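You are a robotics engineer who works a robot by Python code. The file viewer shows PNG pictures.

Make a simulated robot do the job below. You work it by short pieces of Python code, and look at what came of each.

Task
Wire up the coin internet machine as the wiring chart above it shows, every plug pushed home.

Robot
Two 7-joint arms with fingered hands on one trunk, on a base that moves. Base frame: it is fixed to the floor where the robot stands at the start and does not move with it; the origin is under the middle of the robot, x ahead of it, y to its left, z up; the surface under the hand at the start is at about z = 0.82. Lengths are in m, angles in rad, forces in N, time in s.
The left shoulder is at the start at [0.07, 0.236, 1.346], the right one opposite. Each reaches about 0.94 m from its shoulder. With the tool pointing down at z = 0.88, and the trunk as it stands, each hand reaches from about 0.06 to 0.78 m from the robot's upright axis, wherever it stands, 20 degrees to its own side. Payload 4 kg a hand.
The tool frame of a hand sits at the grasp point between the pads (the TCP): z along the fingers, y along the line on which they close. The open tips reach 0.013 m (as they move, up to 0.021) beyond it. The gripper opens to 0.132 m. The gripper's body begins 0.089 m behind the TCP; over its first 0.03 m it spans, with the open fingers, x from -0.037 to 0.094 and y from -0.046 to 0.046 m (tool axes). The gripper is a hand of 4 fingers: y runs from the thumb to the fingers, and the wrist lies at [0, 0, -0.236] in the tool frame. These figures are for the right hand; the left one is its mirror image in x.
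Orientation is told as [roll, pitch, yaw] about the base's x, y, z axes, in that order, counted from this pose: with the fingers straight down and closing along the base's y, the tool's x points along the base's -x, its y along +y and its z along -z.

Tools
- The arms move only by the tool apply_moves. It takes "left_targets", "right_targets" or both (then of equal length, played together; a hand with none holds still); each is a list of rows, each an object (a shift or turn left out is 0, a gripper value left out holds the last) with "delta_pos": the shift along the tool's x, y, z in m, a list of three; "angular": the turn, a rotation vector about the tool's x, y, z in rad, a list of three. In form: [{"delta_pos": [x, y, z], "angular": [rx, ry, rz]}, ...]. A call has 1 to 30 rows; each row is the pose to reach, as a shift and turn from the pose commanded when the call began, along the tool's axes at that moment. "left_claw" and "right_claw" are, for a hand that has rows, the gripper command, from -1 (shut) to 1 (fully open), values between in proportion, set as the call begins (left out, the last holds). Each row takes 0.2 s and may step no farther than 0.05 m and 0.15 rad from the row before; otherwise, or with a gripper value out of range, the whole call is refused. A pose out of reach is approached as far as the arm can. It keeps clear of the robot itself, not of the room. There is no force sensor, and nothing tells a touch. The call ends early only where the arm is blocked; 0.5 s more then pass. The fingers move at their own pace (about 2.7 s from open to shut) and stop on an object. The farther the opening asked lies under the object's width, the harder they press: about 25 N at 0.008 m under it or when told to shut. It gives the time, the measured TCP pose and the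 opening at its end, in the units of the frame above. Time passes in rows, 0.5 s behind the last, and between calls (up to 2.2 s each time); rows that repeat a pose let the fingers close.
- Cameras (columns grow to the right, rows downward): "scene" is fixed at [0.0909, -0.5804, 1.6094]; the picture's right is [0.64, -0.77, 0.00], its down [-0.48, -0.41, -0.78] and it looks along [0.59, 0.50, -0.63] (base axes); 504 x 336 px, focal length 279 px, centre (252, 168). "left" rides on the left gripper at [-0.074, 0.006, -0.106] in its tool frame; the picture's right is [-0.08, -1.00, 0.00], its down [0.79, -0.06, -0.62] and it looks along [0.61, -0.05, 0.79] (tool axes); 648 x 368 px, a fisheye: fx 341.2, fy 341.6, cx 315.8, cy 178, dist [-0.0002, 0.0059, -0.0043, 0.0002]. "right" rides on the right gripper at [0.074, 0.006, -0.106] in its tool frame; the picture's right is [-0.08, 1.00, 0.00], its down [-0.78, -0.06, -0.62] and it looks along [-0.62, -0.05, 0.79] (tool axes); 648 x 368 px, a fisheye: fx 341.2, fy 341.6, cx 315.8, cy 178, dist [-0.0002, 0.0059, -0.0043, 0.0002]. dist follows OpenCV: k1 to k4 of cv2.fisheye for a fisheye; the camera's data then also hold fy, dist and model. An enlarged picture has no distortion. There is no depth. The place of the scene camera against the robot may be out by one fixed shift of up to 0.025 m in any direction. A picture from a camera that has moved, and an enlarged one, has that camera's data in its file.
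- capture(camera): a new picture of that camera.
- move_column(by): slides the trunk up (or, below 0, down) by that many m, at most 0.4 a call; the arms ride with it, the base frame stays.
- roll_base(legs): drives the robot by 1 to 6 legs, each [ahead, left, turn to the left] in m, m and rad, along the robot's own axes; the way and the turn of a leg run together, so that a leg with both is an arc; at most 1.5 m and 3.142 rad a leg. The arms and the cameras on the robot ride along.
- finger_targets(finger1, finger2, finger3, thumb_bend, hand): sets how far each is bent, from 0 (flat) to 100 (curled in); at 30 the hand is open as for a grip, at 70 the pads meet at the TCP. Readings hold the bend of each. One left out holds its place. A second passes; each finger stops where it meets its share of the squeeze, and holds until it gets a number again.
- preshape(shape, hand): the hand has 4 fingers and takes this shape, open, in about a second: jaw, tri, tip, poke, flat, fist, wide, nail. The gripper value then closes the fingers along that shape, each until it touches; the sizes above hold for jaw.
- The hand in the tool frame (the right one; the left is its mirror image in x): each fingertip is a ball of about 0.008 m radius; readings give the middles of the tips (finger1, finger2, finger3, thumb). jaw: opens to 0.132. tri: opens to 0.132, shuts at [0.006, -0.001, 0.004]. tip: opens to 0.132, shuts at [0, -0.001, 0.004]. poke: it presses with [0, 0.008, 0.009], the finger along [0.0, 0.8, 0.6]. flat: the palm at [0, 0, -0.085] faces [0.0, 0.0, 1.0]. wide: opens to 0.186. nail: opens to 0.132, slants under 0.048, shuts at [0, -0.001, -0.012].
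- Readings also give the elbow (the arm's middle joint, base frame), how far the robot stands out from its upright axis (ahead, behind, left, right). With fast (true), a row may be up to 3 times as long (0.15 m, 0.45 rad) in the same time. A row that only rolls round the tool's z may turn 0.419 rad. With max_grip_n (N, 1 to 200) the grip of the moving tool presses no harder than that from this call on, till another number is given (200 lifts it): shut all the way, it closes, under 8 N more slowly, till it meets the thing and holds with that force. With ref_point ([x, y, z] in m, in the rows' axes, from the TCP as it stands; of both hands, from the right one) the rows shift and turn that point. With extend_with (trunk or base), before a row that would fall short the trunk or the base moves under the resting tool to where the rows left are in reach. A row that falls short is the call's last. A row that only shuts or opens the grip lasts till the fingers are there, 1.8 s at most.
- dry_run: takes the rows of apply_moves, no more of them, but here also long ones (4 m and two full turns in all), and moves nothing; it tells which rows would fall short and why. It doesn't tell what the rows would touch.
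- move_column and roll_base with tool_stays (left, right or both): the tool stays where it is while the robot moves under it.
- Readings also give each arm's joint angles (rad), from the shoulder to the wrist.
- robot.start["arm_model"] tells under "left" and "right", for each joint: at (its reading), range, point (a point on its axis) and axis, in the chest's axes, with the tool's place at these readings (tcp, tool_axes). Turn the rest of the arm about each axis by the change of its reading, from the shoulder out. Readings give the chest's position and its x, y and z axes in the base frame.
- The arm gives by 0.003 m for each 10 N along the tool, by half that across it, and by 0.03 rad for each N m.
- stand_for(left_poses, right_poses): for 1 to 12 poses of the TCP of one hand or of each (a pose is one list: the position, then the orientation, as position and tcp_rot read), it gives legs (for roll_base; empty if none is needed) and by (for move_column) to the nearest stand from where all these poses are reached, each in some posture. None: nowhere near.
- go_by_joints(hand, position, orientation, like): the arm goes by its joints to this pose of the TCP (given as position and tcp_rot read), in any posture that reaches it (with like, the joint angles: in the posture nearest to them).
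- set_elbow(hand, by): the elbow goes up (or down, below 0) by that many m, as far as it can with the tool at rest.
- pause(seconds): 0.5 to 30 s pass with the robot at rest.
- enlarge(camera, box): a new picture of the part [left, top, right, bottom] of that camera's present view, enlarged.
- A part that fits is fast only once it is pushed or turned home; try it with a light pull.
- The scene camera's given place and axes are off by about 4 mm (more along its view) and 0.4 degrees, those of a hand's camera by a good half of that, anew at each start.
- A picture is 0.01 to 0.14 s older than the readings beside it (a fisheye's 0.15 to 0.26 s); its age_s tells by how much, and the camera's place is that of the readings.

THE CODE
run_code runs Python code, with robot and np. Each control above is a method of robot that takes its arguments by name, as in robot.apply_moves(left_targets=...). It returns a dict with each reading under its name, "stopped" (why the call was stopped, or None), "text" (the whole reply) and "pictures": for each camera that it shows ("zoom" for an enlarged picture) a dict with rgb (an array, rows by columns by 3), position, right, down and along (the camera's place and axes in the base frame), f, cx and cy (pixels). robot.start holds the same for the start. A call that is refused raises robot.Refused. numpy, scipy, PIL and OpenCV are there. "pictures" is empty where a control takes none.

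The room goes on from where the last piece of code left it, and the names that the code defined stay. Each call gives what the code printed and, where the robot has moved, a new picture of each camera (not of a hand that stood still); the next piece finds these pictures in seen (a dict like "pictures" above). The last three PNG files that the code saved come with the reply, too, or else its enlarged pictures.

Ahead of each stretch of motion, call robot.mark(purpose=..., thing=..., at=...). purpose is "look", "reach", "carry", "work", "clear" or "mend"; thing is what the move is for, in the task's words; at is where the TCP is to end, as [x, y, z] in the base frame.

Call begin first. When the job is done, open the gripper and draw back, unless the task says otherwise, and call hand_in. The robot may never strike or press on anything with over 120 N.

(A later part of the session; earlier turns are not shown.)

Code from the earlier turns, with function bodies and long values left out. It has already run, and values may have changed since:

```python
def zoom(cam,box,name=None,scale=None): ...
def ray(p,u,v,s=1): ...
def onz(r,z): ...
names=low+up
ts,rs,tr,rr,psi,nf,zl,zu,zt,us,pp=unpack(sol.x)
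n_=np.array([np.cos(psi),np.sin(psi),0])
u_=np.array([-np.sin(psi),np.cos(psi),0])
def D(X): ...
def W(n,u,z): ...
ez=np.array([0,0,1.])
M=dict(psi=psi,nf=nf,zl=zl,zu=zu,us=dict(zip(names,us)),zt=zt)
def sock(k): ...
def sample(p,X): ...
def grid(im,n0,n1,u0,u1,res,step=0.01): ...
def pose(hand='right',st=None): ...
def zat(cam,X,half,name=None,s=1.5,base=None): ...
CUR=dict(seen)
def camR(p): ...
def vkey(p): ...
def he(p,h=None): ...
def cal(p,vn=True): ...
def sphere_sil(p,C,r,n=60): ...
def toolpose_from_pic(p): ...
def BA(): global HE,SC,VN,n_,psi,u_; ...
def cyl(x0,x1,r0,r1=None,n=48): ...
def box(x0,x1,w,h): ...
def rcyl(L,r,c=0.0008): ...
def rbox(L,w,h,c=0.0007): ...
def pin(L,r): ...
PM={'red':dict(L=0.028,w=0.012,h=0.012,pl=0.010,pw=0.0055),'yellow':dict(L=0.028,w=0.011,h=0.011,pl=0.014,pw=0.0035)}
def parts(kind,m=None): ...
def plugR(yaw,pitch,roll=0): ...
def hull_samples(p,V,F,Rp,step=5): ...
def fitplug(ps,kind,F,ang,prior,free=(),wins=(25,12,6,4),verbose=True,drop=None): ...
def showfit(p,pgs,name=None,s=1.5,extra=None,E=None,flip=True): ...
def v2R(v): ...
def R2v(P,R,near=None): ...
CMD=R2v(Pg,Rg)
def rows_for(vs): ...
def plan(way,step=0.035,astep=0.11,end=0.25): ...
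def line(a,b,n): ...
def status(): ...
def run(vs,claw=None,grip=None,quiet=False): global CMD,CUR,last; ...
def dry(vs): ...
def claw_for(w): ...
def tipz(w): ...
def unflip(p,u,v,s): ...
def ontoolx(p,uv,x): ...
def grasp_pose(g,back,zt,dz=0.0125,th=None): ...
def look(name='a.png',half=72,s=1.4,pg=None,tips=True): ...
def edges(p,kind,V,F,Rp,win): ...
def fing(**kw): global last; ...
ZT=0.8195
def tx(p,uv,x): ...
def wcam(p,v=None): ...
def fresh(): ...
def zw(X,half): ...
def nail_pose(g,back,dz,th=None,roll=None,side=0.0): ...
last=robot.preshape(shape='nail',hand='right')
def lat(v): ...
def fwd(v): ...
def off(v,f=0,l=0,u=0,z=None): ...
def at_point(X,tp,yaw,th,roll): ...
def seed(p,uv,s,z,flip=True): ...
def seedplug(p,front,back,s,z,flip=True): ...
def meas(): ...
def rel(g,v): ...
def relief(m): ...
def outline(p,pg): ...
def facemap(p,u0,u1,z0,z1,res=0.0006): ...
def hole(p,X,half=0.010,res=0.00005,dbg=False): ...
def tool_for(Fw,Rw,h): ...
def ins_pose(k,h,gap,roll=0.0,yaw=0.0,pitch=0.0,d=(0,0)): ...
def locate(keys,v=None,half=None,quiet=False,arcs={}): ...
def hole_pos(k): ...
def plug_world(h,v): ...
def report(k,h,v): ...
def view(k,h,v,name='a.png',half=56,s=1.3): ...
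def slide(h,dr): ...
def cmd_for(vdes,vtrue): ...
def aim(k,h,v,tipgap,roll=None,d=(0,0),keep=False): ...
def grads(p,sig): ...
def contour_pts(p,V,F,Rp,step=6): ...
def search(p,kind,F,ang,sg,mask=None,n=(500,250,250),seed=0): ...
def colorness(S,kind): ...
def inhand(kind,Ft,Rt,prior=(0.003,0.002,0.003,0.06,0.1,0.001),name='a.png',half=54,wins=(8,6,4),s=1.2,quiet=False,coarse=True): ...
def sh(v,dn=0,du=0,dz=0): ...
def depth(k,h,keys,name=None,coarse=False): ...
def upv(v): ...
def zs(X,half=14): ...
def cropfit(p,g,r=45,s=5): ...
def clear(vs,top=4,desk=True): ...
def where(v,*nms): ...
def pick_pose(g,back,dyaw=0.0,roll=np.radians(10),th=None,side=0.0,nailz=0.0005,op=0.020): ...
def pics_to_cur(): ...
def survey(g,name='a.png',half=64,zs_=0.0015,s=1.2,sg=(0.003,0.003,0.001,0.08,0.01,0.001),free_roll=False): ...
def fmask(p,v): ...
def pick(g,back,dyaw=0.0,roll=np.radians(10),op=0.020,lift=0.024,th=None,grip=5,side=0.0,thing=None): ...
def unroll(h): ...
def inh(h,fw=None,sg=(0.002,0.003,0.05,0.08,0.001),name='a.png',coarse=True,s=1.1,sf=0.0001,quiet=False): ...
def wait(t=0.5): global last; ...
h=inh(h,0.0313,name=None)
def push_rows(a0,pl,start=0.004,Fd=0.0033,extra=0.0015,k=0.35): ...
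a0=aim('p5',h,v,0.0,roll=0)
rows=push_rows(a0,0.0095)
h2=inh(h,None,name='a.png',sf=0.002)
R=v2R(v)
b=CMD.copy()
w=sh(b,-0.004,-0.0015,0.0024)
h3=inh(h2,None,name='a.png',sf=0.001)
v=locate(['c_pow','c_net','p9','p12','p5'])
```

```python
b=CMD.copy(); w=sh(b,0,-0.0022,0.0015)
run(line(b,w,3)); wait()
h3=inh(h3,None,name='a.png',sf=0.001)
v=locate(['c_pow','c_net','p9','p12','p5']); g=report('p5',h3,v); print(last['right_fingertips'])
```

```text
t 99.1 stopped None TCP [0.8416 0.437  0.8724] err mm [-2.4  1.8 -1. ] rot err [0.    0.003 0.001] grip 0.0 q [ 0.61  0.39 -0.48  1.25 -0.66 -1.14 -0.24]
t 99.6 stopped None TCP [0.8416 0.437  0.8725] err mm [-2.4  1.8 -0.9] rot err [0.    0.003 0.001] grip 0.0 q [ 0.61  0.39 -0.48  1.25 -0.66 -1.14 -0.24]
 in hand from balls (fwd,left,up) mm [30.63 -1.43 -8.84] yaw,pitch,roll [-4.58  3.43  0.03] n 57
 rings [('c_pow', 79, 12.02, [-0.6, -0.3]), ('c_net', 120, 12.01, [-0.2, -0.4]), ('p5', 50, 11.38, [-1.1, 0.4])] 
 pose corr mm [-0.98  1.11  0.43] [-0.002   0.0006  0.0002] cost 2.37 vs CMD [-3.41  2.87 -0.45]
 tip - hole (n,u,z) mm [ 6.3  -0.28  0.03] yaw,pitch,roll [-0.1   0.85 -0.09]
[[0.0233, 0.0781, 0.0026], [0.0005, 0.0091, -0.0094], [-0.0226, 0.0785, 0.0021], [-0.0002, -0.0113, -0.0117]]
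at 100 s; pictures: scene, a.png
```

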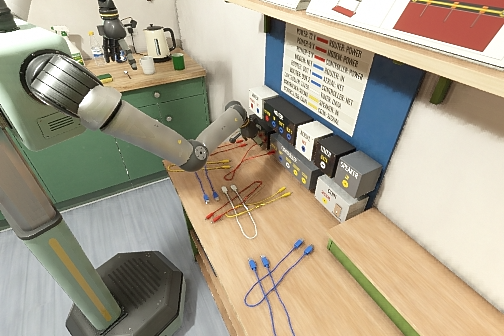

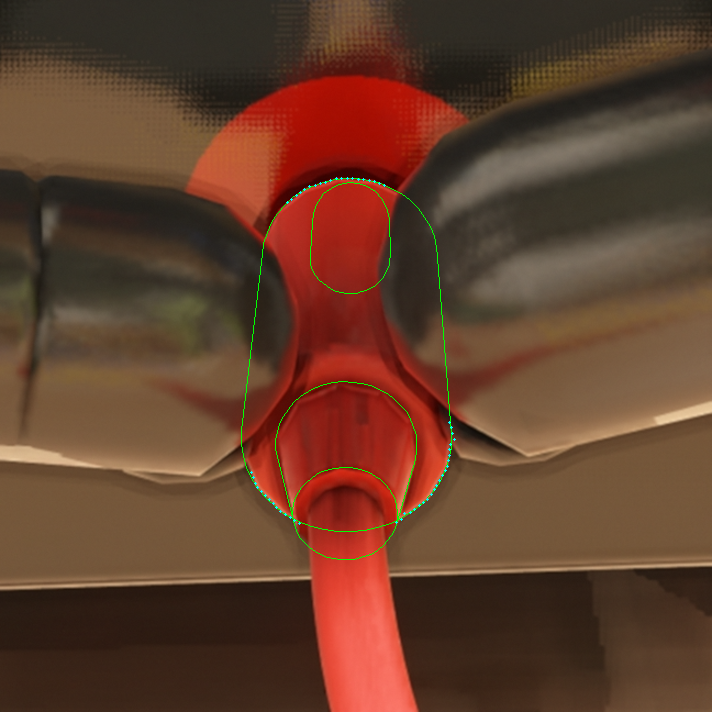

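```python
b=CMD.copy(); w=sh(b,0.0047,-0.0003,0.0003)
robot.mark(purpose='work',thing='red plug into POWER: 5 V',at=w[:3].tolist())
run(line(b,w,4)); wait()
h3=inh(h3,None,name='a.png',sf=0.001)
v=locate(['c_pow','c_net','p9','p12','p5']); g=report('p5',h3,v); print(last['right_fingertips'])
R=v2R(v); print('f3',D(v[:3]+R@np.array(last['right_fingertips'][2])))
```

```text
t 100.6 stopped None TCP [0.8446 0.4368 0.8748] err mm [-4.1  1.8  1.1] rot err [0.    0.003 0.001] grip 0.0 q [ 0.62  0.39 -0.48  1.24 -0.65 -1.13 -0.25]
t 101.1 stopped None TCP [0.8446 0.4368 0.8748] err mm [-4.1  1.8  1.1] rot err [0.    0.003 0.001] grip 0.0 q [ 0.62  0.39 -0.48  1.24 -0.65 -1.13 -0.25]
 in hand from balls (fwd,left,up) mm [30.62 -1.08 -8.86] yaw,pitch,roll [-3.81  3.76  0.01] n 57
 rings [('c_pow', 84, 12.05, [-0.6, 1.8]), ('c_net', 120, 12.06, [-0.4, 1.8]), ('p9', 39, 11.67, [-1.1, 1.5]), ('p5', 39, 12.91, [-1.3, 0.9])] 
 pose corr mm [-0.56  1.04 -1.39] [ 0.0013 -0.0003 -0.0005] cost 2.25 vs CMD [-4.71  2.87 -0.27]
 tip - hole (n,u,z) mm [ 9.67 -0.12  0.53] yaw,pitch,roll [0.63 1.17 0.11]
[[0.0233, 0.0781, 0.0026], [0.0005, 0.0091, -0.0094], [-0.0226, 0.0785, 0.0021], [-0.0002, -0.0113, -0.0117]]
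f3 [0.8585 0.5176 0.8834]
at 101 s; pictures: scene, right, a.png
```

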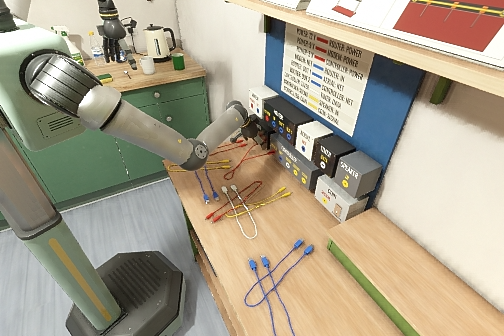

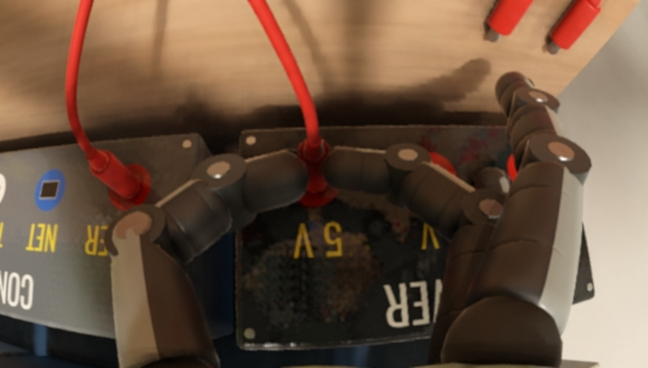

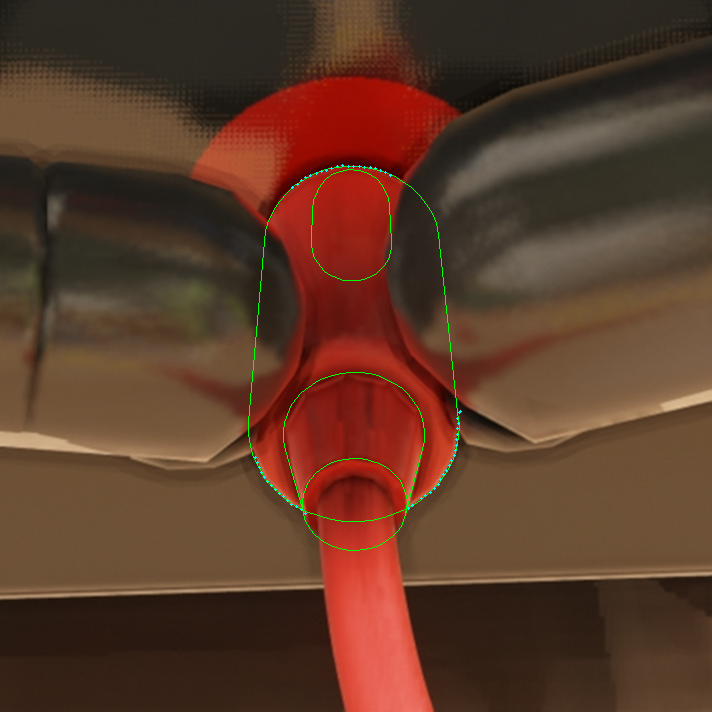

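```python
def release(k,v,op=0.020,back=0.045,upl=0.04,thing='plug'):
    w=CMD.copy(); w[:3]=v[:3]; w=sh(w,0.0003,-0.0004,0.0002)
    r1=sh(w,-0.008); r1[:3]+=upv(w)*0.014
    r2=sh(w,-back); r2[:3]+=upv(w)*upl
    robot.mark(purpose='clear',thing=thing,at=r2[:3].tolist())
    run([w,w],claw=claw_for(op),grip=25,quiet=True)
    run(plan([r1,r2],step=0.018))
def verify(k,kind,keys,name='a.png',s=1.0):
    v=locate(keys,quiet=True)
    dist=np.linalg.norm(wcam(CUR['right'],v)['position']-sock(k))
    p=wcam(zat('right',sock(k)-n_*0.018,int(np.clip(341*0.03/dist,24,64)),base=wcam(CUR['right'],v)),v)
    F,ang=search(p,kind,hole_pos(k),[psi,0,0],[0.002,0.0007,0.0003,0.03,0.03,0.02 if kind in('blue','white') else 0.001],fmask(p,v))
    g=fitplug([p],kind,F,ang,[0.003,0.001,0.0003,0.03,0.03,0.02 if kind in('blue','white') else 0.001],wins=(6,4,3),verbose=False)
    print(k,'front - hole mm',(D(g['F']-hole_pos(k))*1000).round(2),np.degrees(g['ang']-[psi,0,0]).round(1))
    g0=dict(g); g0['F']=hole_pos(k); g0['R']=plugR(psi,0,0)
    return showfit(p,[g0],name,s)
def deskmap(name='b.png',b=(0.40,0.88,-0.22,0.62),res=0.0007):
    ims=[cal(zoom('scene',bx)) for bx in ([150,125,276,209],[170,185,296,269],[250,150,376,234],[220,230,346,314])]
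    out=np.nan_to_num(sample_grid(cal(robot.capture(camera='scene')['pictures']['scene']),b,res))
    for p in ims:
        a=sample_grid(p,b,res); out=np.where(np.isnan(a),out,a)
    grid(out.astype(np.uint8),*b,res,0.05).save(name)
def sample_grid(p,b,res,z=0.824):
    ns=np.arange(b[1],b[0],-res); us_=np.arange(b[3],b[2],-res)
    return sample(p,ns[:,None,None]*n_+us_[None,:,None]*u_+z*ez)
release('p5',v,thing='red plug in POWER: 5 V')
_=verify('p5','red',['p5','c_pow','c_net','p9','p12'])
deskmap()
```

```text
t 103.7 stopped None TCP [0.7992 0.4367 0.913 ] err mm [-0.2 -0.5 -0.6] rot err [ 0.001  0.002 -0.   ] grip 0.0195 q [ 0.5   0.34 -0.29  1.49 -0.86 -1.34 -0.16]
p5 front - hole mm [ 1.19 -0.18 -0.25] [0.2 0.9 0. ]
at 104 s; pictures: scene, right, a.png, b.png
```

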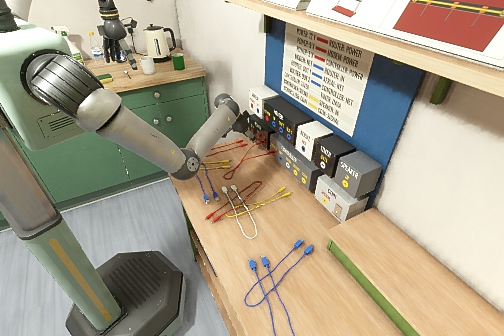

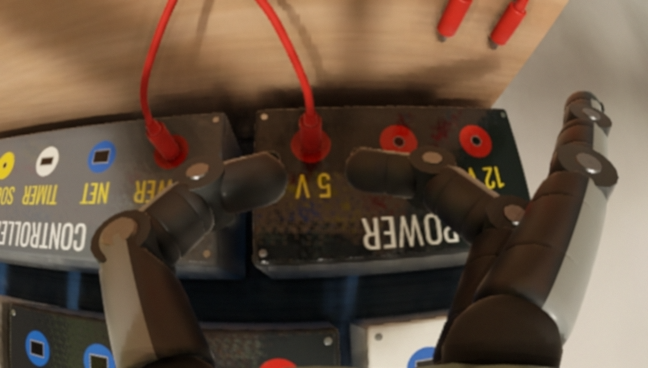

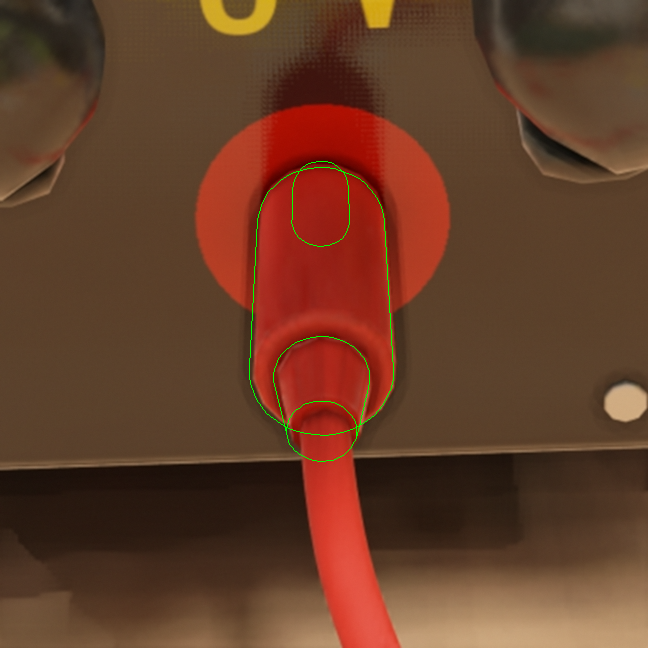

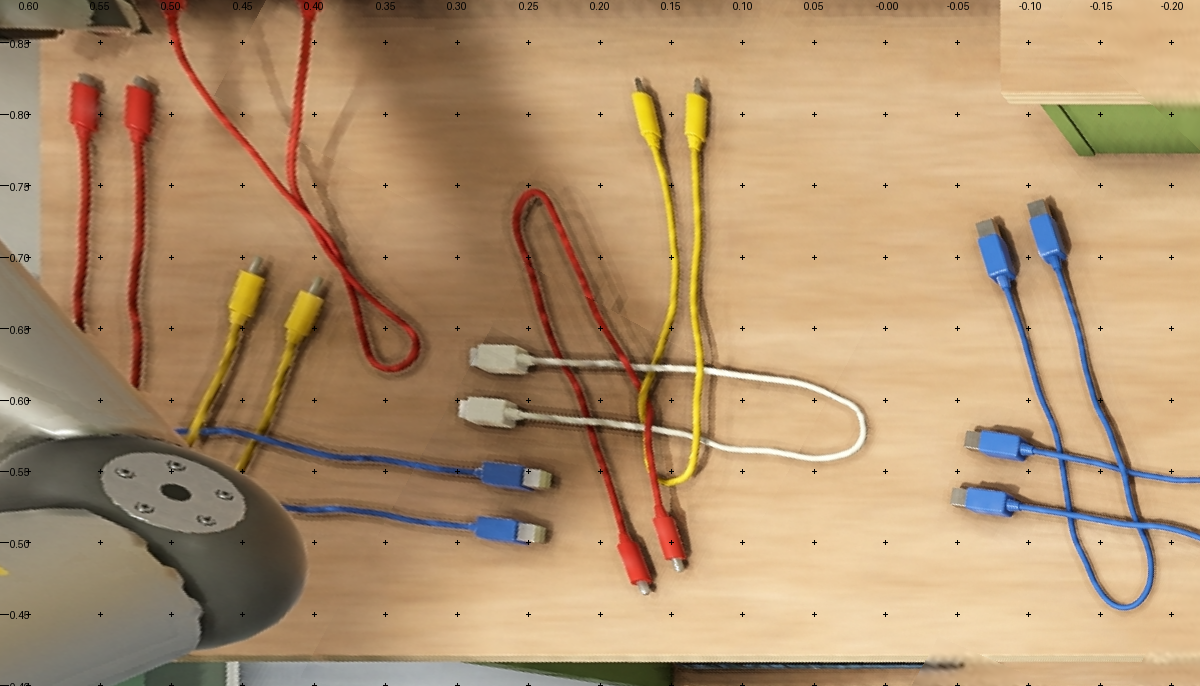

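```python
def mk(kind,front,back,z=None):
    z=ZT+PM[kind]['h']/2 if z is None else z
    F=W(front[0],front[1],z); yaw=psi+np.arctan2(front[1]-back[1],front[0]-back[0])
    return dict(kind=kind,F=F,ang=np.array([yaw,0,0]),R=plugR(yaw,0,0),m=dict(PM[kind]))
def goto_hover(g,back,dyaw,via=(),op=None,hz=0.025,step=0.04,thing='plug',roll=np.radians(10),go=True,th=None):
    gp=pick_pose(g,back,dyaw,roll,th); hv=off(gp,u=hz)
    way=[]
    for w in via:
        way.append(np.array(w))
    way+=[off(hv,u=0.022,f=-0.006),hv]
    vs=plan(way,step=step); clear(vs+[gp]); 
    r=robot.dry_run(right_targets=rows_for((vs+[gp])[::-1][::max(1,int(np.ceil((len(vs)+1)/30)))][::-1])); ok='every row is in reach' in r['text']
    if not ok: print(r['text'])
    if ok and go:
        robot.mark(purpose='reach',thing=thing,at=gp[:3].tolist())
        run(vs+[hv],claw=None if op is None else claw_for(op),quiet=True); wait()
    return ok
def via(n,u,z,yaw,th=33,roll=5): return np.r_[W(n,u,z),psi+np.radians(yaw),np.radians(th),np.radians(roll)]
g=mk('yellow',(0.8153,0.134),(0.788,0.1355))
goto_hover(g,0.029,np.radians(6),via=[via(0.775,0.28,0.92,4)],op=0.017,thing='first plug of a yellow cable')
g=survey(g)
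p=zw(g['F']-0.014*n_,48); _=fitplug([p],'yellow',g['F'],g['ang'],[0.005,0.005,0.0002,0.2,0.002,0.001],free=('L','w'),wins=(6,4,3))
```

```text
clear mm [('tdip', 'desk', 3.9), ('f1tip', 'desk', 11.4), ('f2dip', 'desk', 16.8), ('f1dip', 'desk', 20.8)]
t 107.4 stopped None TCP [0.7914 0.1362 0.8499] err mm [0.1 0.3 0.1] rot err [0.001 0.002 0.001] grip 0.0179 q [ 0.03  0.59  0.36  1.46 -0.96 -0.74 -0.47]
yellow F [0.8112 0.1312 0.8255] yaw,pitch,roll deg [-3.17  0.61 -0.04] {} sd [0.37 0.14 0.19] [0.13 0.32 0.06] n [125] cost 2.7
 from balls [ 25.9  -3.8 -33.8] yaw rel -6.1
yellow F [0.8113 0.1311 0.8255] yaw,pitch,roll deg [-3.19  0.6  -0.04] {'L': np.float64(28.18), 'w': np.float64(10.98)} sd [0.36 0.13 0.2 ] [0.08 0.11 0.06] n [166] cost 3.8
at 107 s; pictures: scene, right, a.png
```

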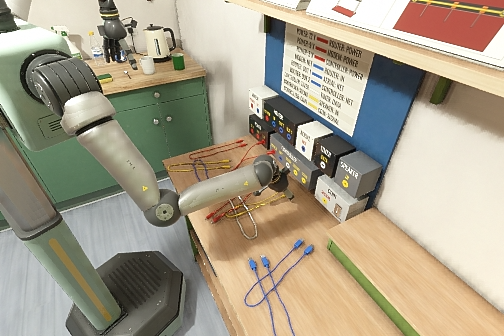

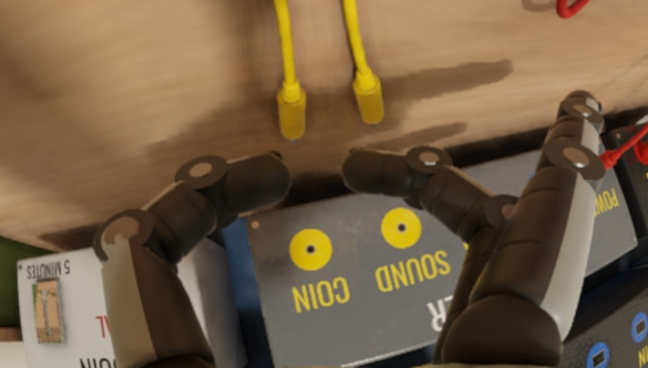

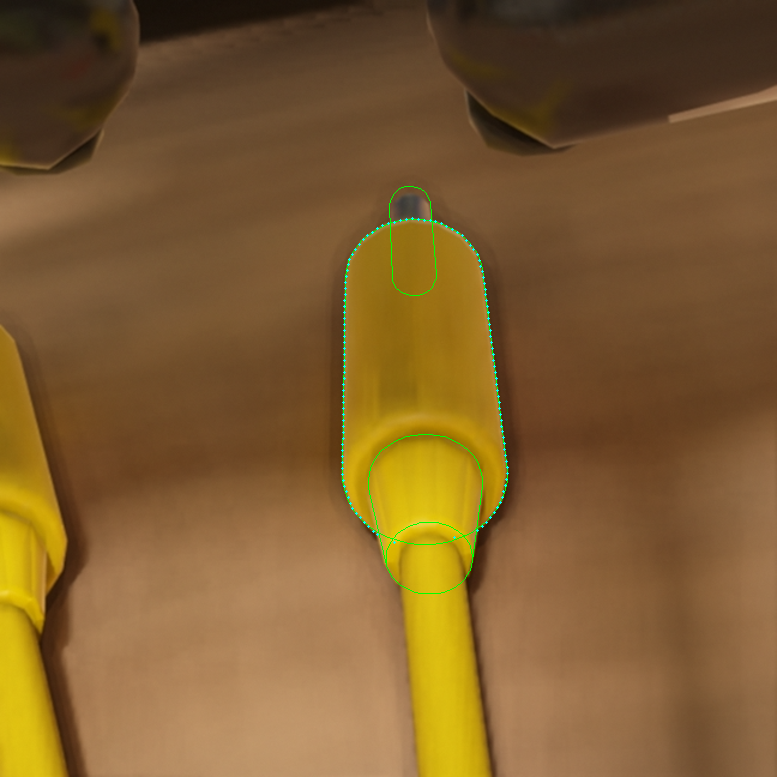

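```python
PM['yellow'].update(pl=0.0127,L=0.0282); g['m']=dict(PM['yellow'])
def pick(g,back,dyaw=0.0,roll=np.radians(10),op=0.020,lift=0.024,th=None,grip=5,side=0.0,thing=None,firm=25,nailz=-0.0005):
    gp=pick_pose(g,back,dyaw,roll,th,side,nailz=nailz,op=op); clear([gp],3)
    run(plan([off(gp,u=0.010),gp],step=0.009),quiet=True); e=D(pose()[0]-CMD[:3])*1000
    drop_=(op-(g['m']['w']-0.006))/2*np.sin(roll)
    g2=off(gp,u=-drop_)
    run([off(gp,u=-drop_*0.5),g2,g2,g2,g2],claw=-1,grip=grip,quiet=True); e2=D(pose()[0]-CMD[:3])*1000
    print(' down err',e.round(1),'shut err',e2.round(1),'grip',last['right_grip_width'],last['right_bend'])
    w=off(g2,u=lift*0.6); w2=off(g2,u=lift+0.008)
    robot.mark(purpose='carry',thing=thing or 'plug',at=w2[:3].tolist())
    run(line(g2,w,2),quiet=True)
    run(line(w,w2,3)+[w2],claw=-1 if firm else None,grip=firm,quiet=True); wait(); print(last['right_fingertips'],last['right_bend'])
    R=v2R(gp); h=dict(kind=g['kind'],Ft=R.T@(g['F']-g2[:3]-side*lat(gp)*-1),Rt=R.T@g['R'])
    return unroll(h) if g['kind'] in('red','yellow') else h
h=pick(g,0.029,np.radians(6),op=0.017,side=-0.001,thing='first plug of a yellow cable')
h=inh(h,0.0297,sg=(0.002,0.003,0.08,0.12,0.001),name='a.png')
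```

```text
clear mm [('tdip', 'desk', 2.6), ('f1tip', 'desk', 10.1), ('f2dip', 'desk', 15.5)]
 down err [-0.  -0.5  0.1] shut err [-0.2 -0.3 -0.3] grip 0.0035 [14.0, 74.0, 18.0, 89.0]
t 113.7 stopped None TCP [0.7875 0.1313 0.8543] err mm [ 0.2 -0.8 -0.1] rot err [ 0.001 -0.     0.002] grip 0.0021 q [ 0.02  0.6   0.37  1.48 -0.97 -0.73 -0.45]
[[0.0226, 0.0785, 0.0035], [0.001, 0.0087, -0.0093], [-0.0241, 0.0783, 0.0025], [-0.0001, -0.0131, -0.0119]] [26.0, 74.0, 26.0, 88.0]
 in hand from balls (fwd,left,up) mm [29.74 -0.48 -7.35] yaw,pitch,roll [-0.1  -2.04 -0.04] n 50
at 114 s; pictures: scene, right, a.png
```

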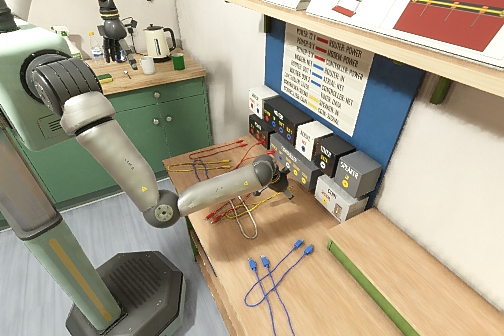

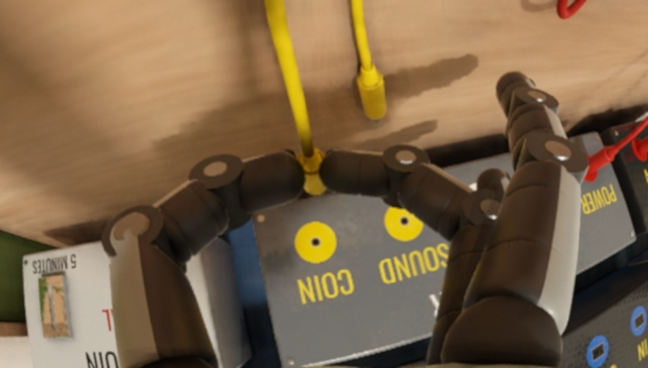

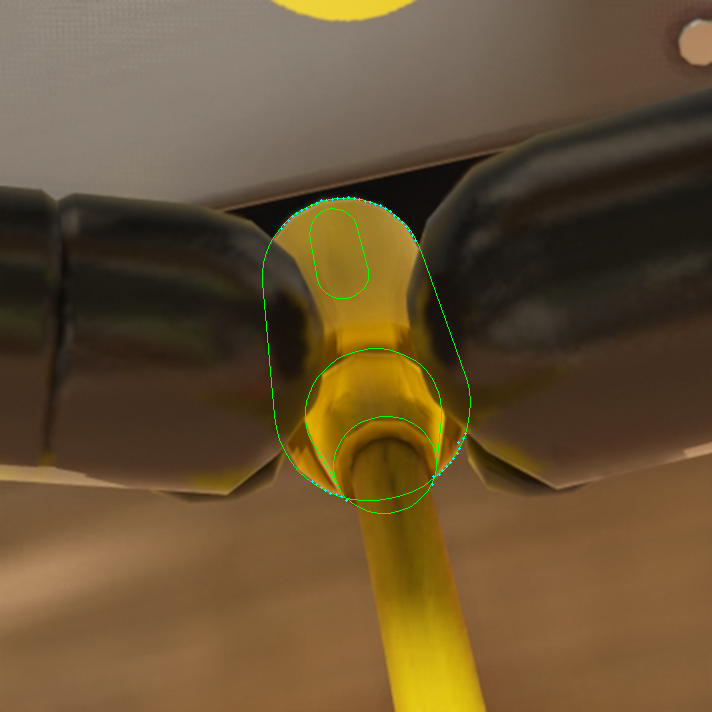

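```python
NB=lambda k:[j for j in names if abs(M['us'][j]-M['us'][k])<0.2]
def carry(k,h,fw,via=(),gap=0.036,roll=0.0,step=0.035,thing='plug',go=True):
    so=ins_pose(k,h,gap,roll); hm=ins_pose(k,h,0.0,roll)
    so[3]+=2*np.pi*np.round((psi-so[3])/(2*np.pi))
    vs=plan(list(via)+[so],step=step); clear(vs,3)
    r=robot.dry_run(right_targets=rows_for((vs+[hm])[::-1][::max(1,int(np.ceil((len(vs)+1)/30)))][::-1])); ok='every row is in reach' in r['text']
    if not ok: print(r['text'])
    if not(ok and go): return h,None
    robot.mark(purpose='carry',thing=thing,at=hm[:3].tolist())
    run(vs+[so],quiet=True); wait()
    return check(k,h,fw)
def check(k,h,fw,sf=0.0001,half=60,s=1.2,sg=None):
    sg=sg or (0.002,0.003,0.06,0.08,0.04 if h['kind'] in('blue','white') else 0.001)
    h=inh(h,fw,name=None,sf=sf,sg=sg)
    v=locate(NB(k)); report(k,h,v); view(k,h,v,half=half,s=s)
    R=v2R(v); print(' f3 front - face mm',((D(v[:3]+R@np.array(last['right_fingertips'][2]))-[M['nf']-0.008,0,0])*1000).round(1))
    return h,v
h,v=carry('coin',h,0.0297,via=[via(0.785,0.07,0.878,0)],thing='yellow plug to COIN: SIGNAL')
```

```text
clear mm [('f1tip', 'desk', 38.0), ('f3tip', 'CTRL', 39.0), ('tdip', 'desk', 41.3)]
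t 116.2 stopped None TCP [0.8093 0.0019 0.8682] err mm [ 0.4 -1.2 -1.4] rot err [0.002 0.001 0.001] grip 0.002 q [-0.02  0.75  0.42  1.34 -0.86 -0.68 -0.6 ]
 in hand from balls (fwd,left,up) mm [29.74 -0.78 -7.42] yaw,pitch,roll [-0.67 -2.15 -0.04] n 42
 rings [('coin', 84, 12.11, [-0.6, -0.4]), ('c_sound', 78, 12.04, [-2.1, -0.3])] 
 pose corr mm [-1.06  0.54  0.66] [-0.0004 -0.0002  0.0021] cost 0.55 vs CMD [-0.64 -0.7  -0.77]
 tip - hole (n,u,z) mm [-23.92  -1.15  -0.91] yaw,pitch,roll [-0.37 -0.18  0.06]
 f3 front - face mm [-31.2  80.8 880.7]
at 116 s; pictures: scene, right, a.png
```

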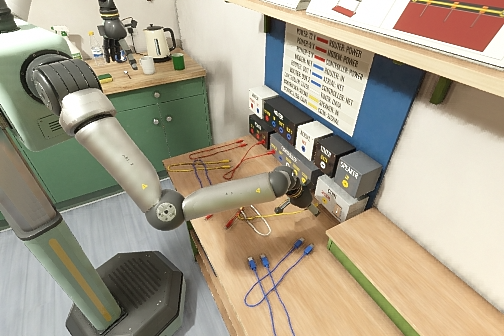

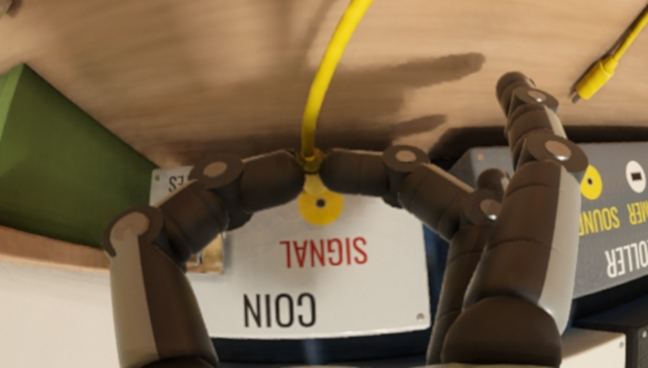

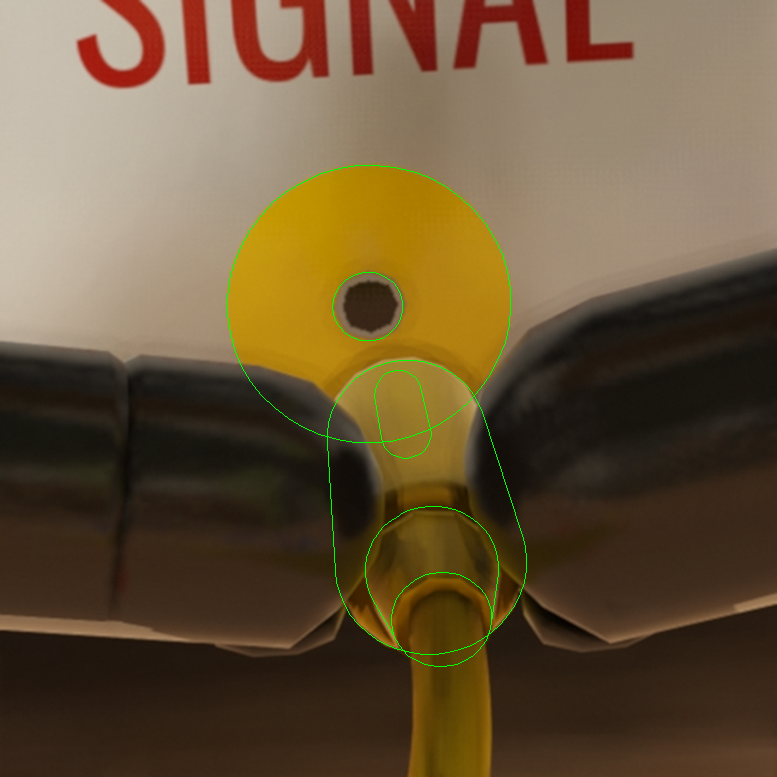

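```python
def tiperr(k,h,v):
    g=plug_world(h,v); return D(g['F']+g['R'][:,0]*h['m']['pl']-hole_pos(k))
def near(k,h,v,fw,gap=0.0025,roll=0.0,d=(0,0)):
    a=aim(k,h,v,gap,roll=roll,d=d); run(plan([a],step=0.01),quiet=True); wait()
    return check(k,h,fw,half=45)
def enter(k,h,v,depth_,roll=0.0,step=0.0028,d=(0,0),thing='plug'):
    a0=aim(k,h,v,0.0008,roll=roll,d=d); e=sh(a0,depth_+0.0008)
    robot.mark(purpose='work',thing=thing,at=e[:3].tolist())
    run([a0]+line(a0,e,int(np.ceil((depth_+0.0008)/step))),quiet=True); wait()
h,v=near('coin',h,v,0.0297)
e=tiperr('coin',h,v)
if np.hypot(*e[1:])<0.0012:
    enter('coin',h,v,0.009,thing='yellow plug into COIN: SIGNAL')
    h2,v=check('coin',h,None,sf=0.0007,half=45)
```

```text
t 118.0 stopped None TCP [0.8313 0.0031 0.8705] err mm [ 1.  -1.   0.1] rot err [-0.001  0.002 -0.004] grip 0.002 q [ 0.06  0.77  0.36  1.25 -0.84 -0.67 -0.64]
 in hand from balls (fwd,left,up) mm [29.74 -0.64 -7.27] yaw,pitch,roll [-0.76 -2.05 -0.02] n 42
 rings [('coin', 53, 12.06, [-0.4, 1.0]), ('c_sound', 120, 12.03, [-2.0, 1.1])] 
 pose corr mm [-1.2  0.4 -0.7] [-0.0002  0.0002  0.0013] cost 0.49 vs CMD [-0.24 -0.57 -0.62]
 tip - hole (n,u,z) mm [-2.11  0.02  0.3 ] yaw,pitch,roll [-0.46  0.07 -0.1 ]
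 f3 front - face mm [ -9.4  81.9 881.5]
t 120.0 stopped None TCP [0.8376 0.0035 0.8685] err mm [-3.9 -0.3 -1.7] rot err [-0.002  0.007 -0.005] grip 0.002 q [ 0.1   0.78  0.33  1.2  -0.83 -0.66 -0.66]
 in hand from balls (fwd,left,up) mm [29.69 -0.5  -6.75] yaw,pitch,roll [-0.98 -1.16 -0.12] n 50
 rings [('coin', 49, 12.09, [0.5, -1.0]), ('c_sound', 120, 12.16, [0.9, -1.2])] 
 pose corr mm [ 0.27 -0.46  0.91] [ 0.0008 -0.0005 -0.0005] cost 0.31 vs CMD [-3.59 -0.72 -0.74]
 tip - hole (n,u,z) mm [ 5.59 -0.14  0.46] yaw,pitch,roll [-0.37  0.69 -0.17]
 f3 front - face mm [ -2.3  80.9 879.8]
at 120 s; pictures: scene, right, a.png
```

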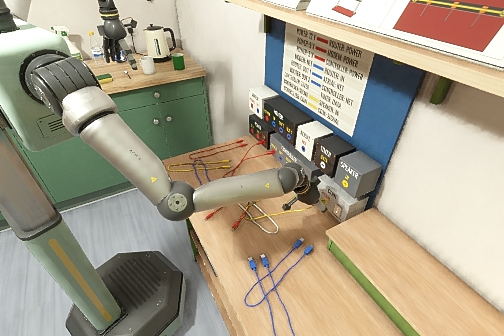

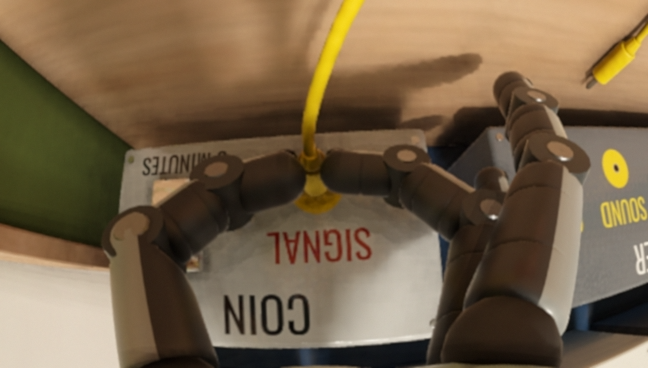

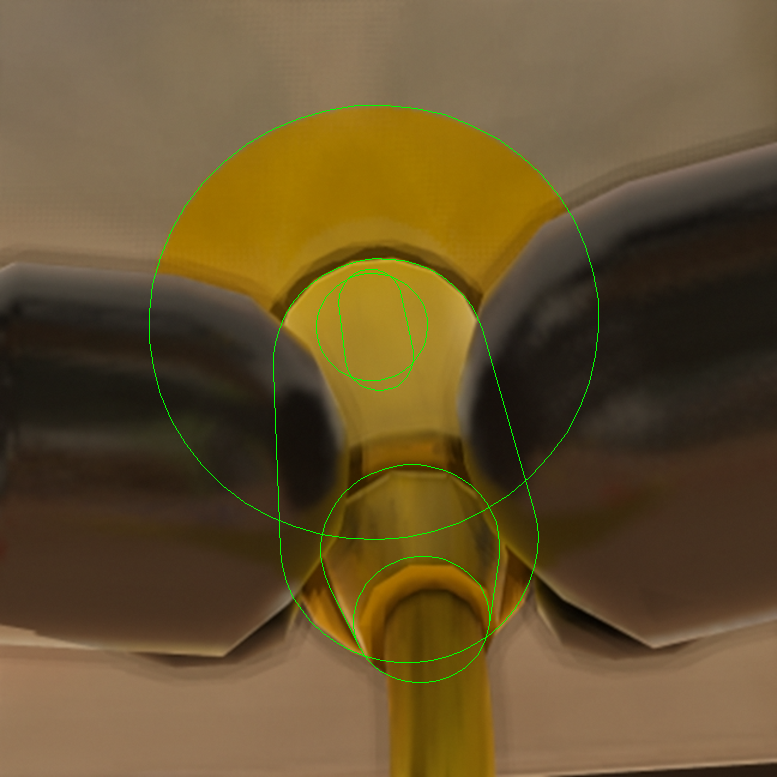

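```python
def finish(k,h,v,extra=0.0018,kc=0.8,thing='plug'):
    g=plug_world(h,v); gap=-D(g['F']-hole_pos(k))[0]; tail=D(g['F']-g['R'][:,0]*0.024-hole_pos(k))-D(g['F']+g['R'][:,0]*0.006-hole_pos(k))
    b=CMD.copy(); c=sh(b,0.0005,-kc*tail[1],-kc*tail[2]); e=sh(c,gap+extra-0.0005)
    robot.mark(purpose='work',thing=thing,at=e[:3].tolist())
    run([c]+line(c,e,max(1,int(np.ceil((gap+extra)/0.0022)))),quiet=True); wait()
    return check(k,h,None,sf=0.0007,half=45)
h3,v=finish('coin',h2,v,thing='yellow plug into COIN: SIGNAL')
```

```text
t 121.8 stopped None TCP [0.8429 0.002  0.8695] err mm [-7.5 -1.6 -0.9] rot err [-0.002  0.007 -0.001] grip 0.0022 q [ 0.14  0.78  0.31  1.17 -0.83 -0.66 -0.67]
 in hand from balls (fwd,left,up) mm [29.65 -0.35 -6.71] yaw,pitch,roll [-0.59 -1.12 -0.13] n 49
 rings [('coin', 47, 12.35, [-0.8, -0.4]), ('c_sound', 120, 12.22, [0.3, -0.1])] 
 pose corr mm [0.8  0.66 0.09] [-0.0012  0.0005 -0.0001] cost 0.36 vs CMD [-6.67 -0.91 -0.85]
 tip - hole (n,u,z) mm [11.38 -0.08  0.68] yaw,pitch,roll [ 0.28  0.72 -0.33]
 f3 front - face mm [  3.1  80.6 879.8]
at 122 s; pictures: scene, right, a.png
```

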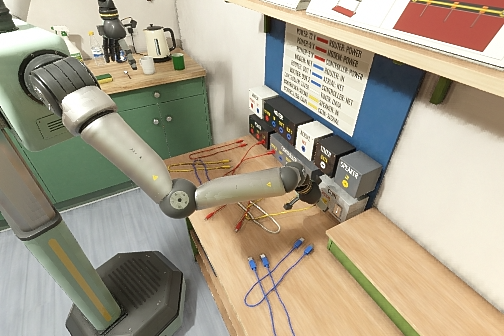

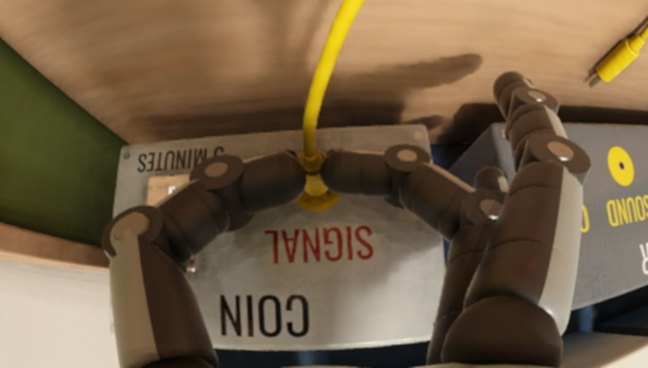

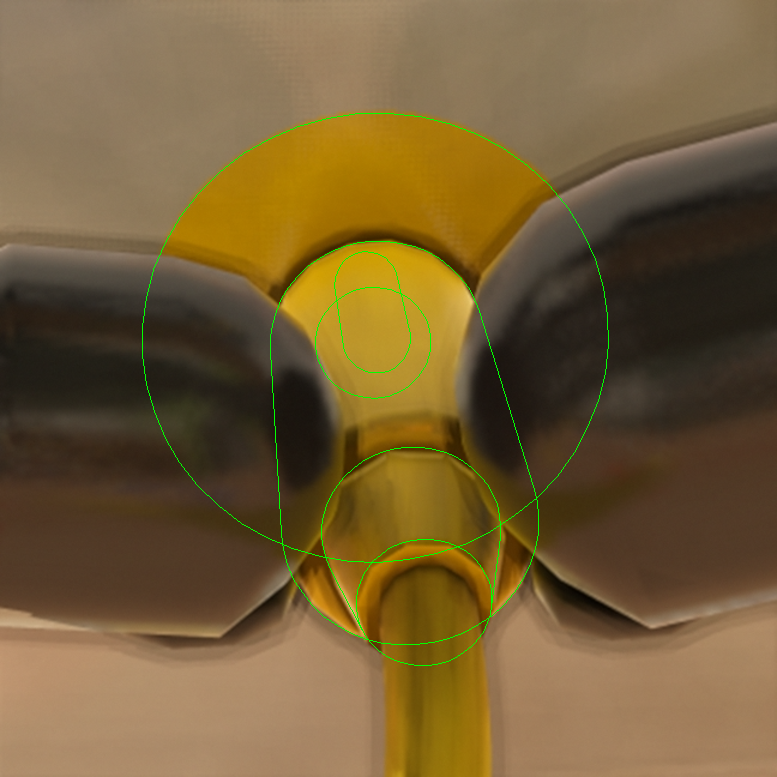

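```python
release('coin',v,op=0.017,thing='yellow plug in COIN: SIGNAL'); wait()
_=verify('coin','yellow',NB('coin'))
deskmap()
```

```text
t 125.0 stopped None TCP [0.7981 0.0021 0.9085] err mm [-0.9 -0.1 -1.3] rot err [-0.     0.003 -0.003] grip 0.0171 q [-0.05  0.77  0.51  1.45 -1.01 -0.73 -0.5 ]
t 125.5 stopped None TCP [0.798  0.0022 0.9085] err mm [-0.9 -0.  -1.3] rot err [-0.002  0.004 -0.003] grip 0.0171 q [-0.05  0.77  0.51  1.44 -1.01 -0.73 -0.5 ]
coin front - hole mm [ 1.04 -0.17 -0.14] [0.1 1.2 0. ]
at 126 s; pictures: scene, right, a.png, b.png
```

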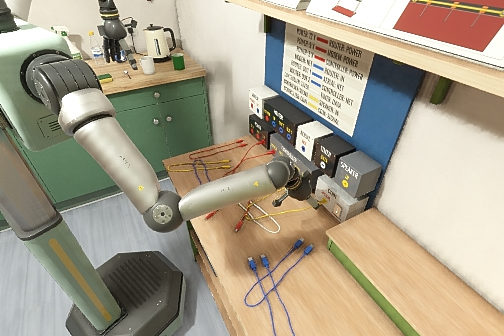

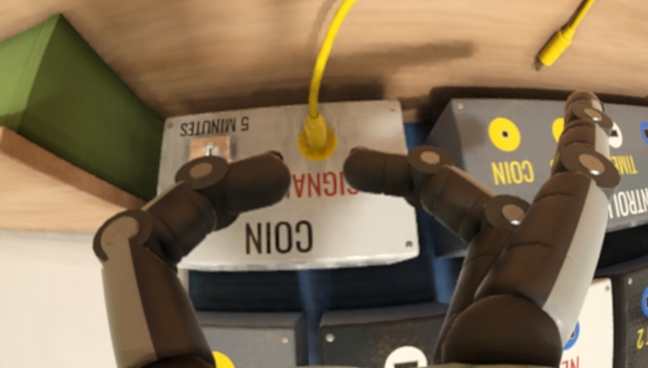

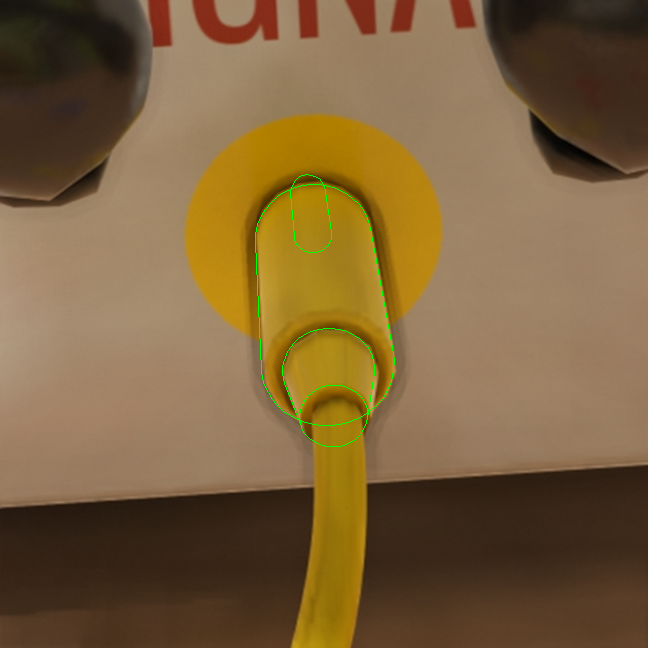

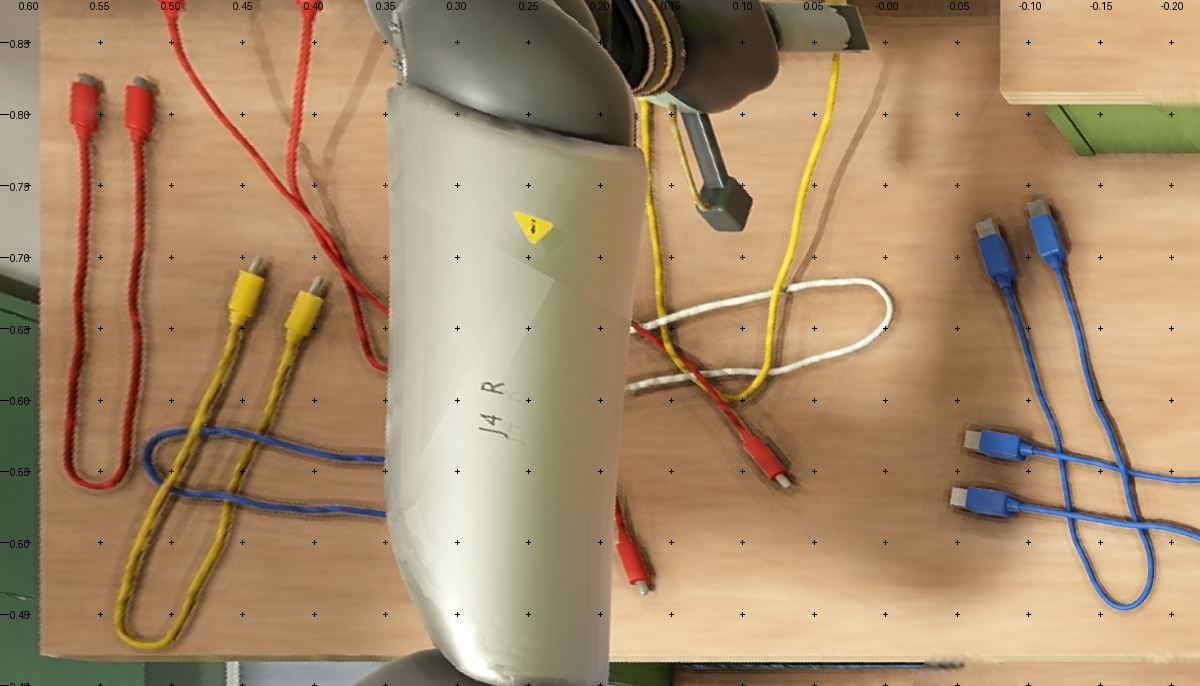

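```python
def fromcam(kind,front,back,cam='right'):
    p=wcam(CUR['right'],(meas()+CMD)/2) if cam=='right' else cal(CUR['scene'])
    z=ZT+PM[kind]['h']/2+0.0003
    A=D(onz(ray(p,*front),z)); B=D(onz(ray(p,*back),z)); print(A,B)
    return mk(kind,A,B,z)
g=fromcam('yellow',(544,59),(567,34))
g=survey(g,name=None,half=40,sg=(0.004,0.004,0.0005,0.1,0.01,0.001),zs_=0.0005)
goto_hover(g,0.029,0,via=[via(0.785,0.08,0.905,0)],op=0.018,thing='other plug of the yellow cable')
g=survey(g)
```

```text
[0.8456 0.1651 0.8253] [0.8158 0.1674 0.8253]
yellow F [0.8468 0.1667 0.8253] yaw,pitch,roll deg [-2.55  0.61 -0.02] {} sd [0.66 0.27 0.38] [0.71 0.5  0.06] n [115] cost 4.2
 from balls [ 57.2 164.1 -93.2] yaw rel -3.4
 clear mm [('tdip', 'desk', 3.9), ('f1tip', 'desk', 11.4), ('f2dip', 'desk', 16.8), ('f3tip', 'CTRL', 19.9)]
t 128.3 stopped None TCP [0.8218 0.1687 0.8504] err mm [-1.   0.2  0.6] rot err [0.001 0.004 0.   ] grip 0.0171 q [ 0.13  0.56  0.23  1.42 -0.83 -0.83 -0.42]
yellow F [0.846  0.1665 0.8261] yaw,pitch,roll deg [-1.8   0.73 -0.04] {} sd [0.39 0.17 0.2 ] [0.12 0.32 0.06] n [121] cost 1.6
 from balls [ 30.    1.  -33.4] yaw rel 0.8
at 128 s; pictures: scene, right, a.png
```

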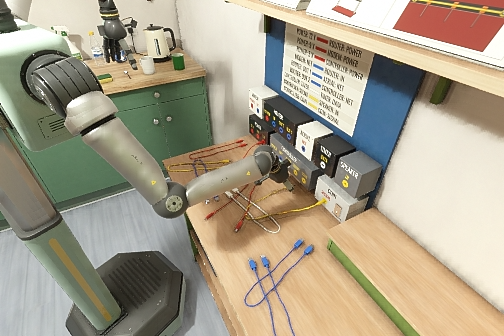

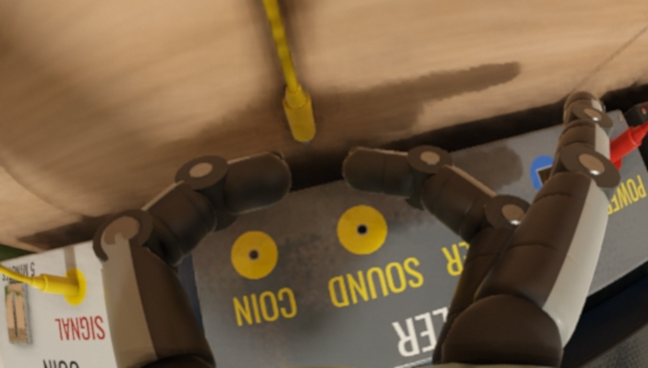

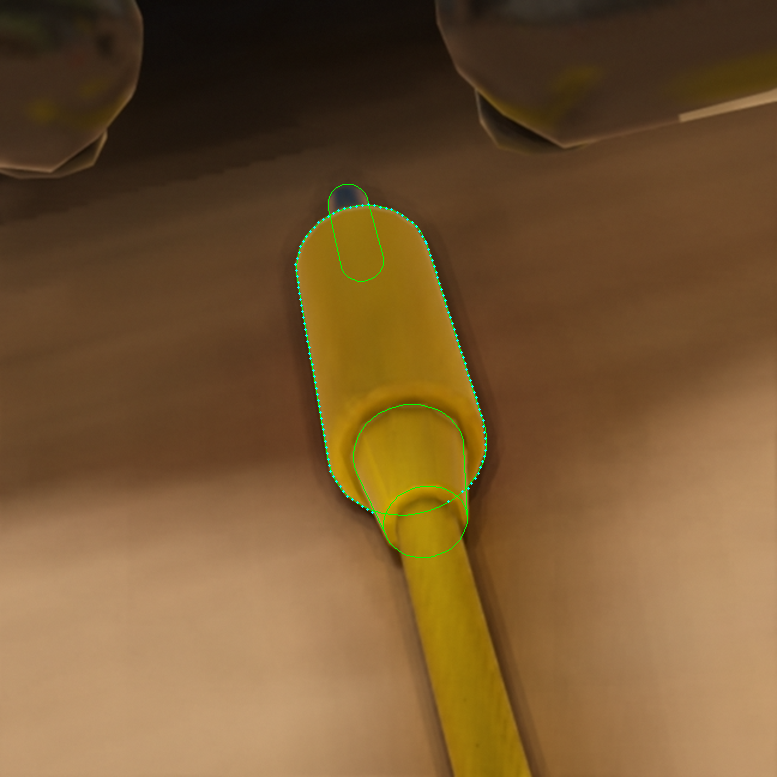

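```python
def pick(g,back,dyaw=0.0,roll=np.radians(10),op=0.020,lift=0.024,th=None,grip=5,side=0.0,thing=None,firm=25,nailz=-0.0005,spread=True,away=(0,0)):
    global last
    gp=pick_pose(g,back,dyaw,roll,th,side,nailz=nailz,op=op); clear([gp],3)
    run(plan([off(gp,u=0.010),gp],step=0.009),quiet=True); e=D(pose()[0]-CMD[:3])*1000
    drop_=(op-(g['m']['w']-0.006))/2*np.sin(roll)
    g2=off(gp,u=-drop_)
    run([off(gp,u=-drop_*0.5),g2,g2,g2,g2],claw=-1,grip=grip,quiet=True); e2=D(pose()[0]-CMD[:3])*1000
    print(' down err',e.round(1),'shut err',e2.round(1),'grip',last['right_grip_width'],last['right_bend'])
    w=off(g2,u=lift*0.6); w2=sh(off(g2,u=lift+0.008),*away)
    robot.mark(purpose='carry',thing=thing or 'plug',at=w2[:3].tolist())
    run(line(g2,w,2),quiet=True)
    run(line(w,w2,4)+[w2],claw=-1 if firm else None,grip=firm,quiet=True); print(' firm',last['right_grip_width'],last['right_fingertips'][1::2])
    if spread:
        last=robot.finger_targets(hand='right',finger1=0,finger3=0); CUR['right']=robot.capture(camera='right')['pictures']['right']; status()
    else: wait()
    print(last['right_fingertips'],last['right_bend'])
    R=v2R(gp); h=dict(kind=g['kind'],Ft=R.T@(g['F']-g2[:3]+side*lat(gp)),Rt=R.T@g['R'])
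    return unroll(h) if g['kind'] in('red','yellow') else h
h=pick(g,0.029,0,op=0.018,thing='other plug of the yellow cable',away=(-0.012,-0.008))
FW=0.0305
h=inh(h,FW,sg=(0.002,0.003,0.08,0.12,0.001),name='b.png',s=0.9)
h,v=carry('c_coin',h,FW,thing='yellow plug to CONTROLLER: COIN',step=0.02)
```

```text
clear mm [('tdip', 'desk', 2.7), ('f1tip', 'desk', 10.2), ('f2dip', 'desk', 15.6)]
 down err [-1.3 -0.3 -1. ] shut err [-1.2  0.3 -0.2] grip 0.0044 [18.0, 74.0, 19.0, 89.0]
 firm 0.002 [[0.0, 0.0093, -0.0109], [0.0005, -0.0129, -0.0118]]
t 135.3 stopped None TCP [0.8111 0.1605 0.8548] err mm [1.  0.5 0.4] rot err [ 0.     0.005 -0.001] grip 0.1032 q [ 0.09  0.58  0.27  1.46 -0.88 -0.82 -0.39]
[[0.0227, 0.1032, -0.0117], [0.0, 0.0093, -0.0109], [-0.0226, 0.1034, -0.0132], [0.0005, -0.0129, -0.0118]] [0.0, 74.0, 0.0, 89.0]
 in hand from balls (fwd,left,up) mm [30.39 -0.09 -7.18] yaw,pitch,roll [ 1.28  0.69 -0.05] n 52
 clear mm [('f3tip', 'CTRL', 34.5), ('tdip', 'desk', 39.3), ('f1tip', 'desk', 40.1)]
t 137.0 stopped None TCP [0.8069 0.1282 0.8701] err mm [-1.2 -0.4 -0.5] rot err [0.    0.002 0.   ] grip 0.1027 q [ 0.09  0.65  0.22  1.51 -0.88 -0.94 -0.4 ]
 in hand from balls (fwd,left,up) mm [30.43 -0.18 -7.16] yaw,pitch,roll [ 1.16  0.77 -0.01] n 52
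 rings [('coin', 37, 14.0, [-0.3, 1.4]), ('c_coin', 86, 12.07, [-0.3, -0.6]), ('c_timer', 60, 12.05, [-0.4, -0.7])] 
 pose corr mm [0.01 0.21 0.57] [ 0.002  -0.001   0.0012] cost 4.47 vs CMD [-1.2  -0.14  0.08]
 tip - hole (n,u,z) mm [-24.46  -0.36   0.05] yaw,pitch,roll [-0.04 -0.02  0.14]
 f3 front - face mm [-38.  231.9 893.9]
at 137 s; pictures: scene, right, b.png, a.png
```

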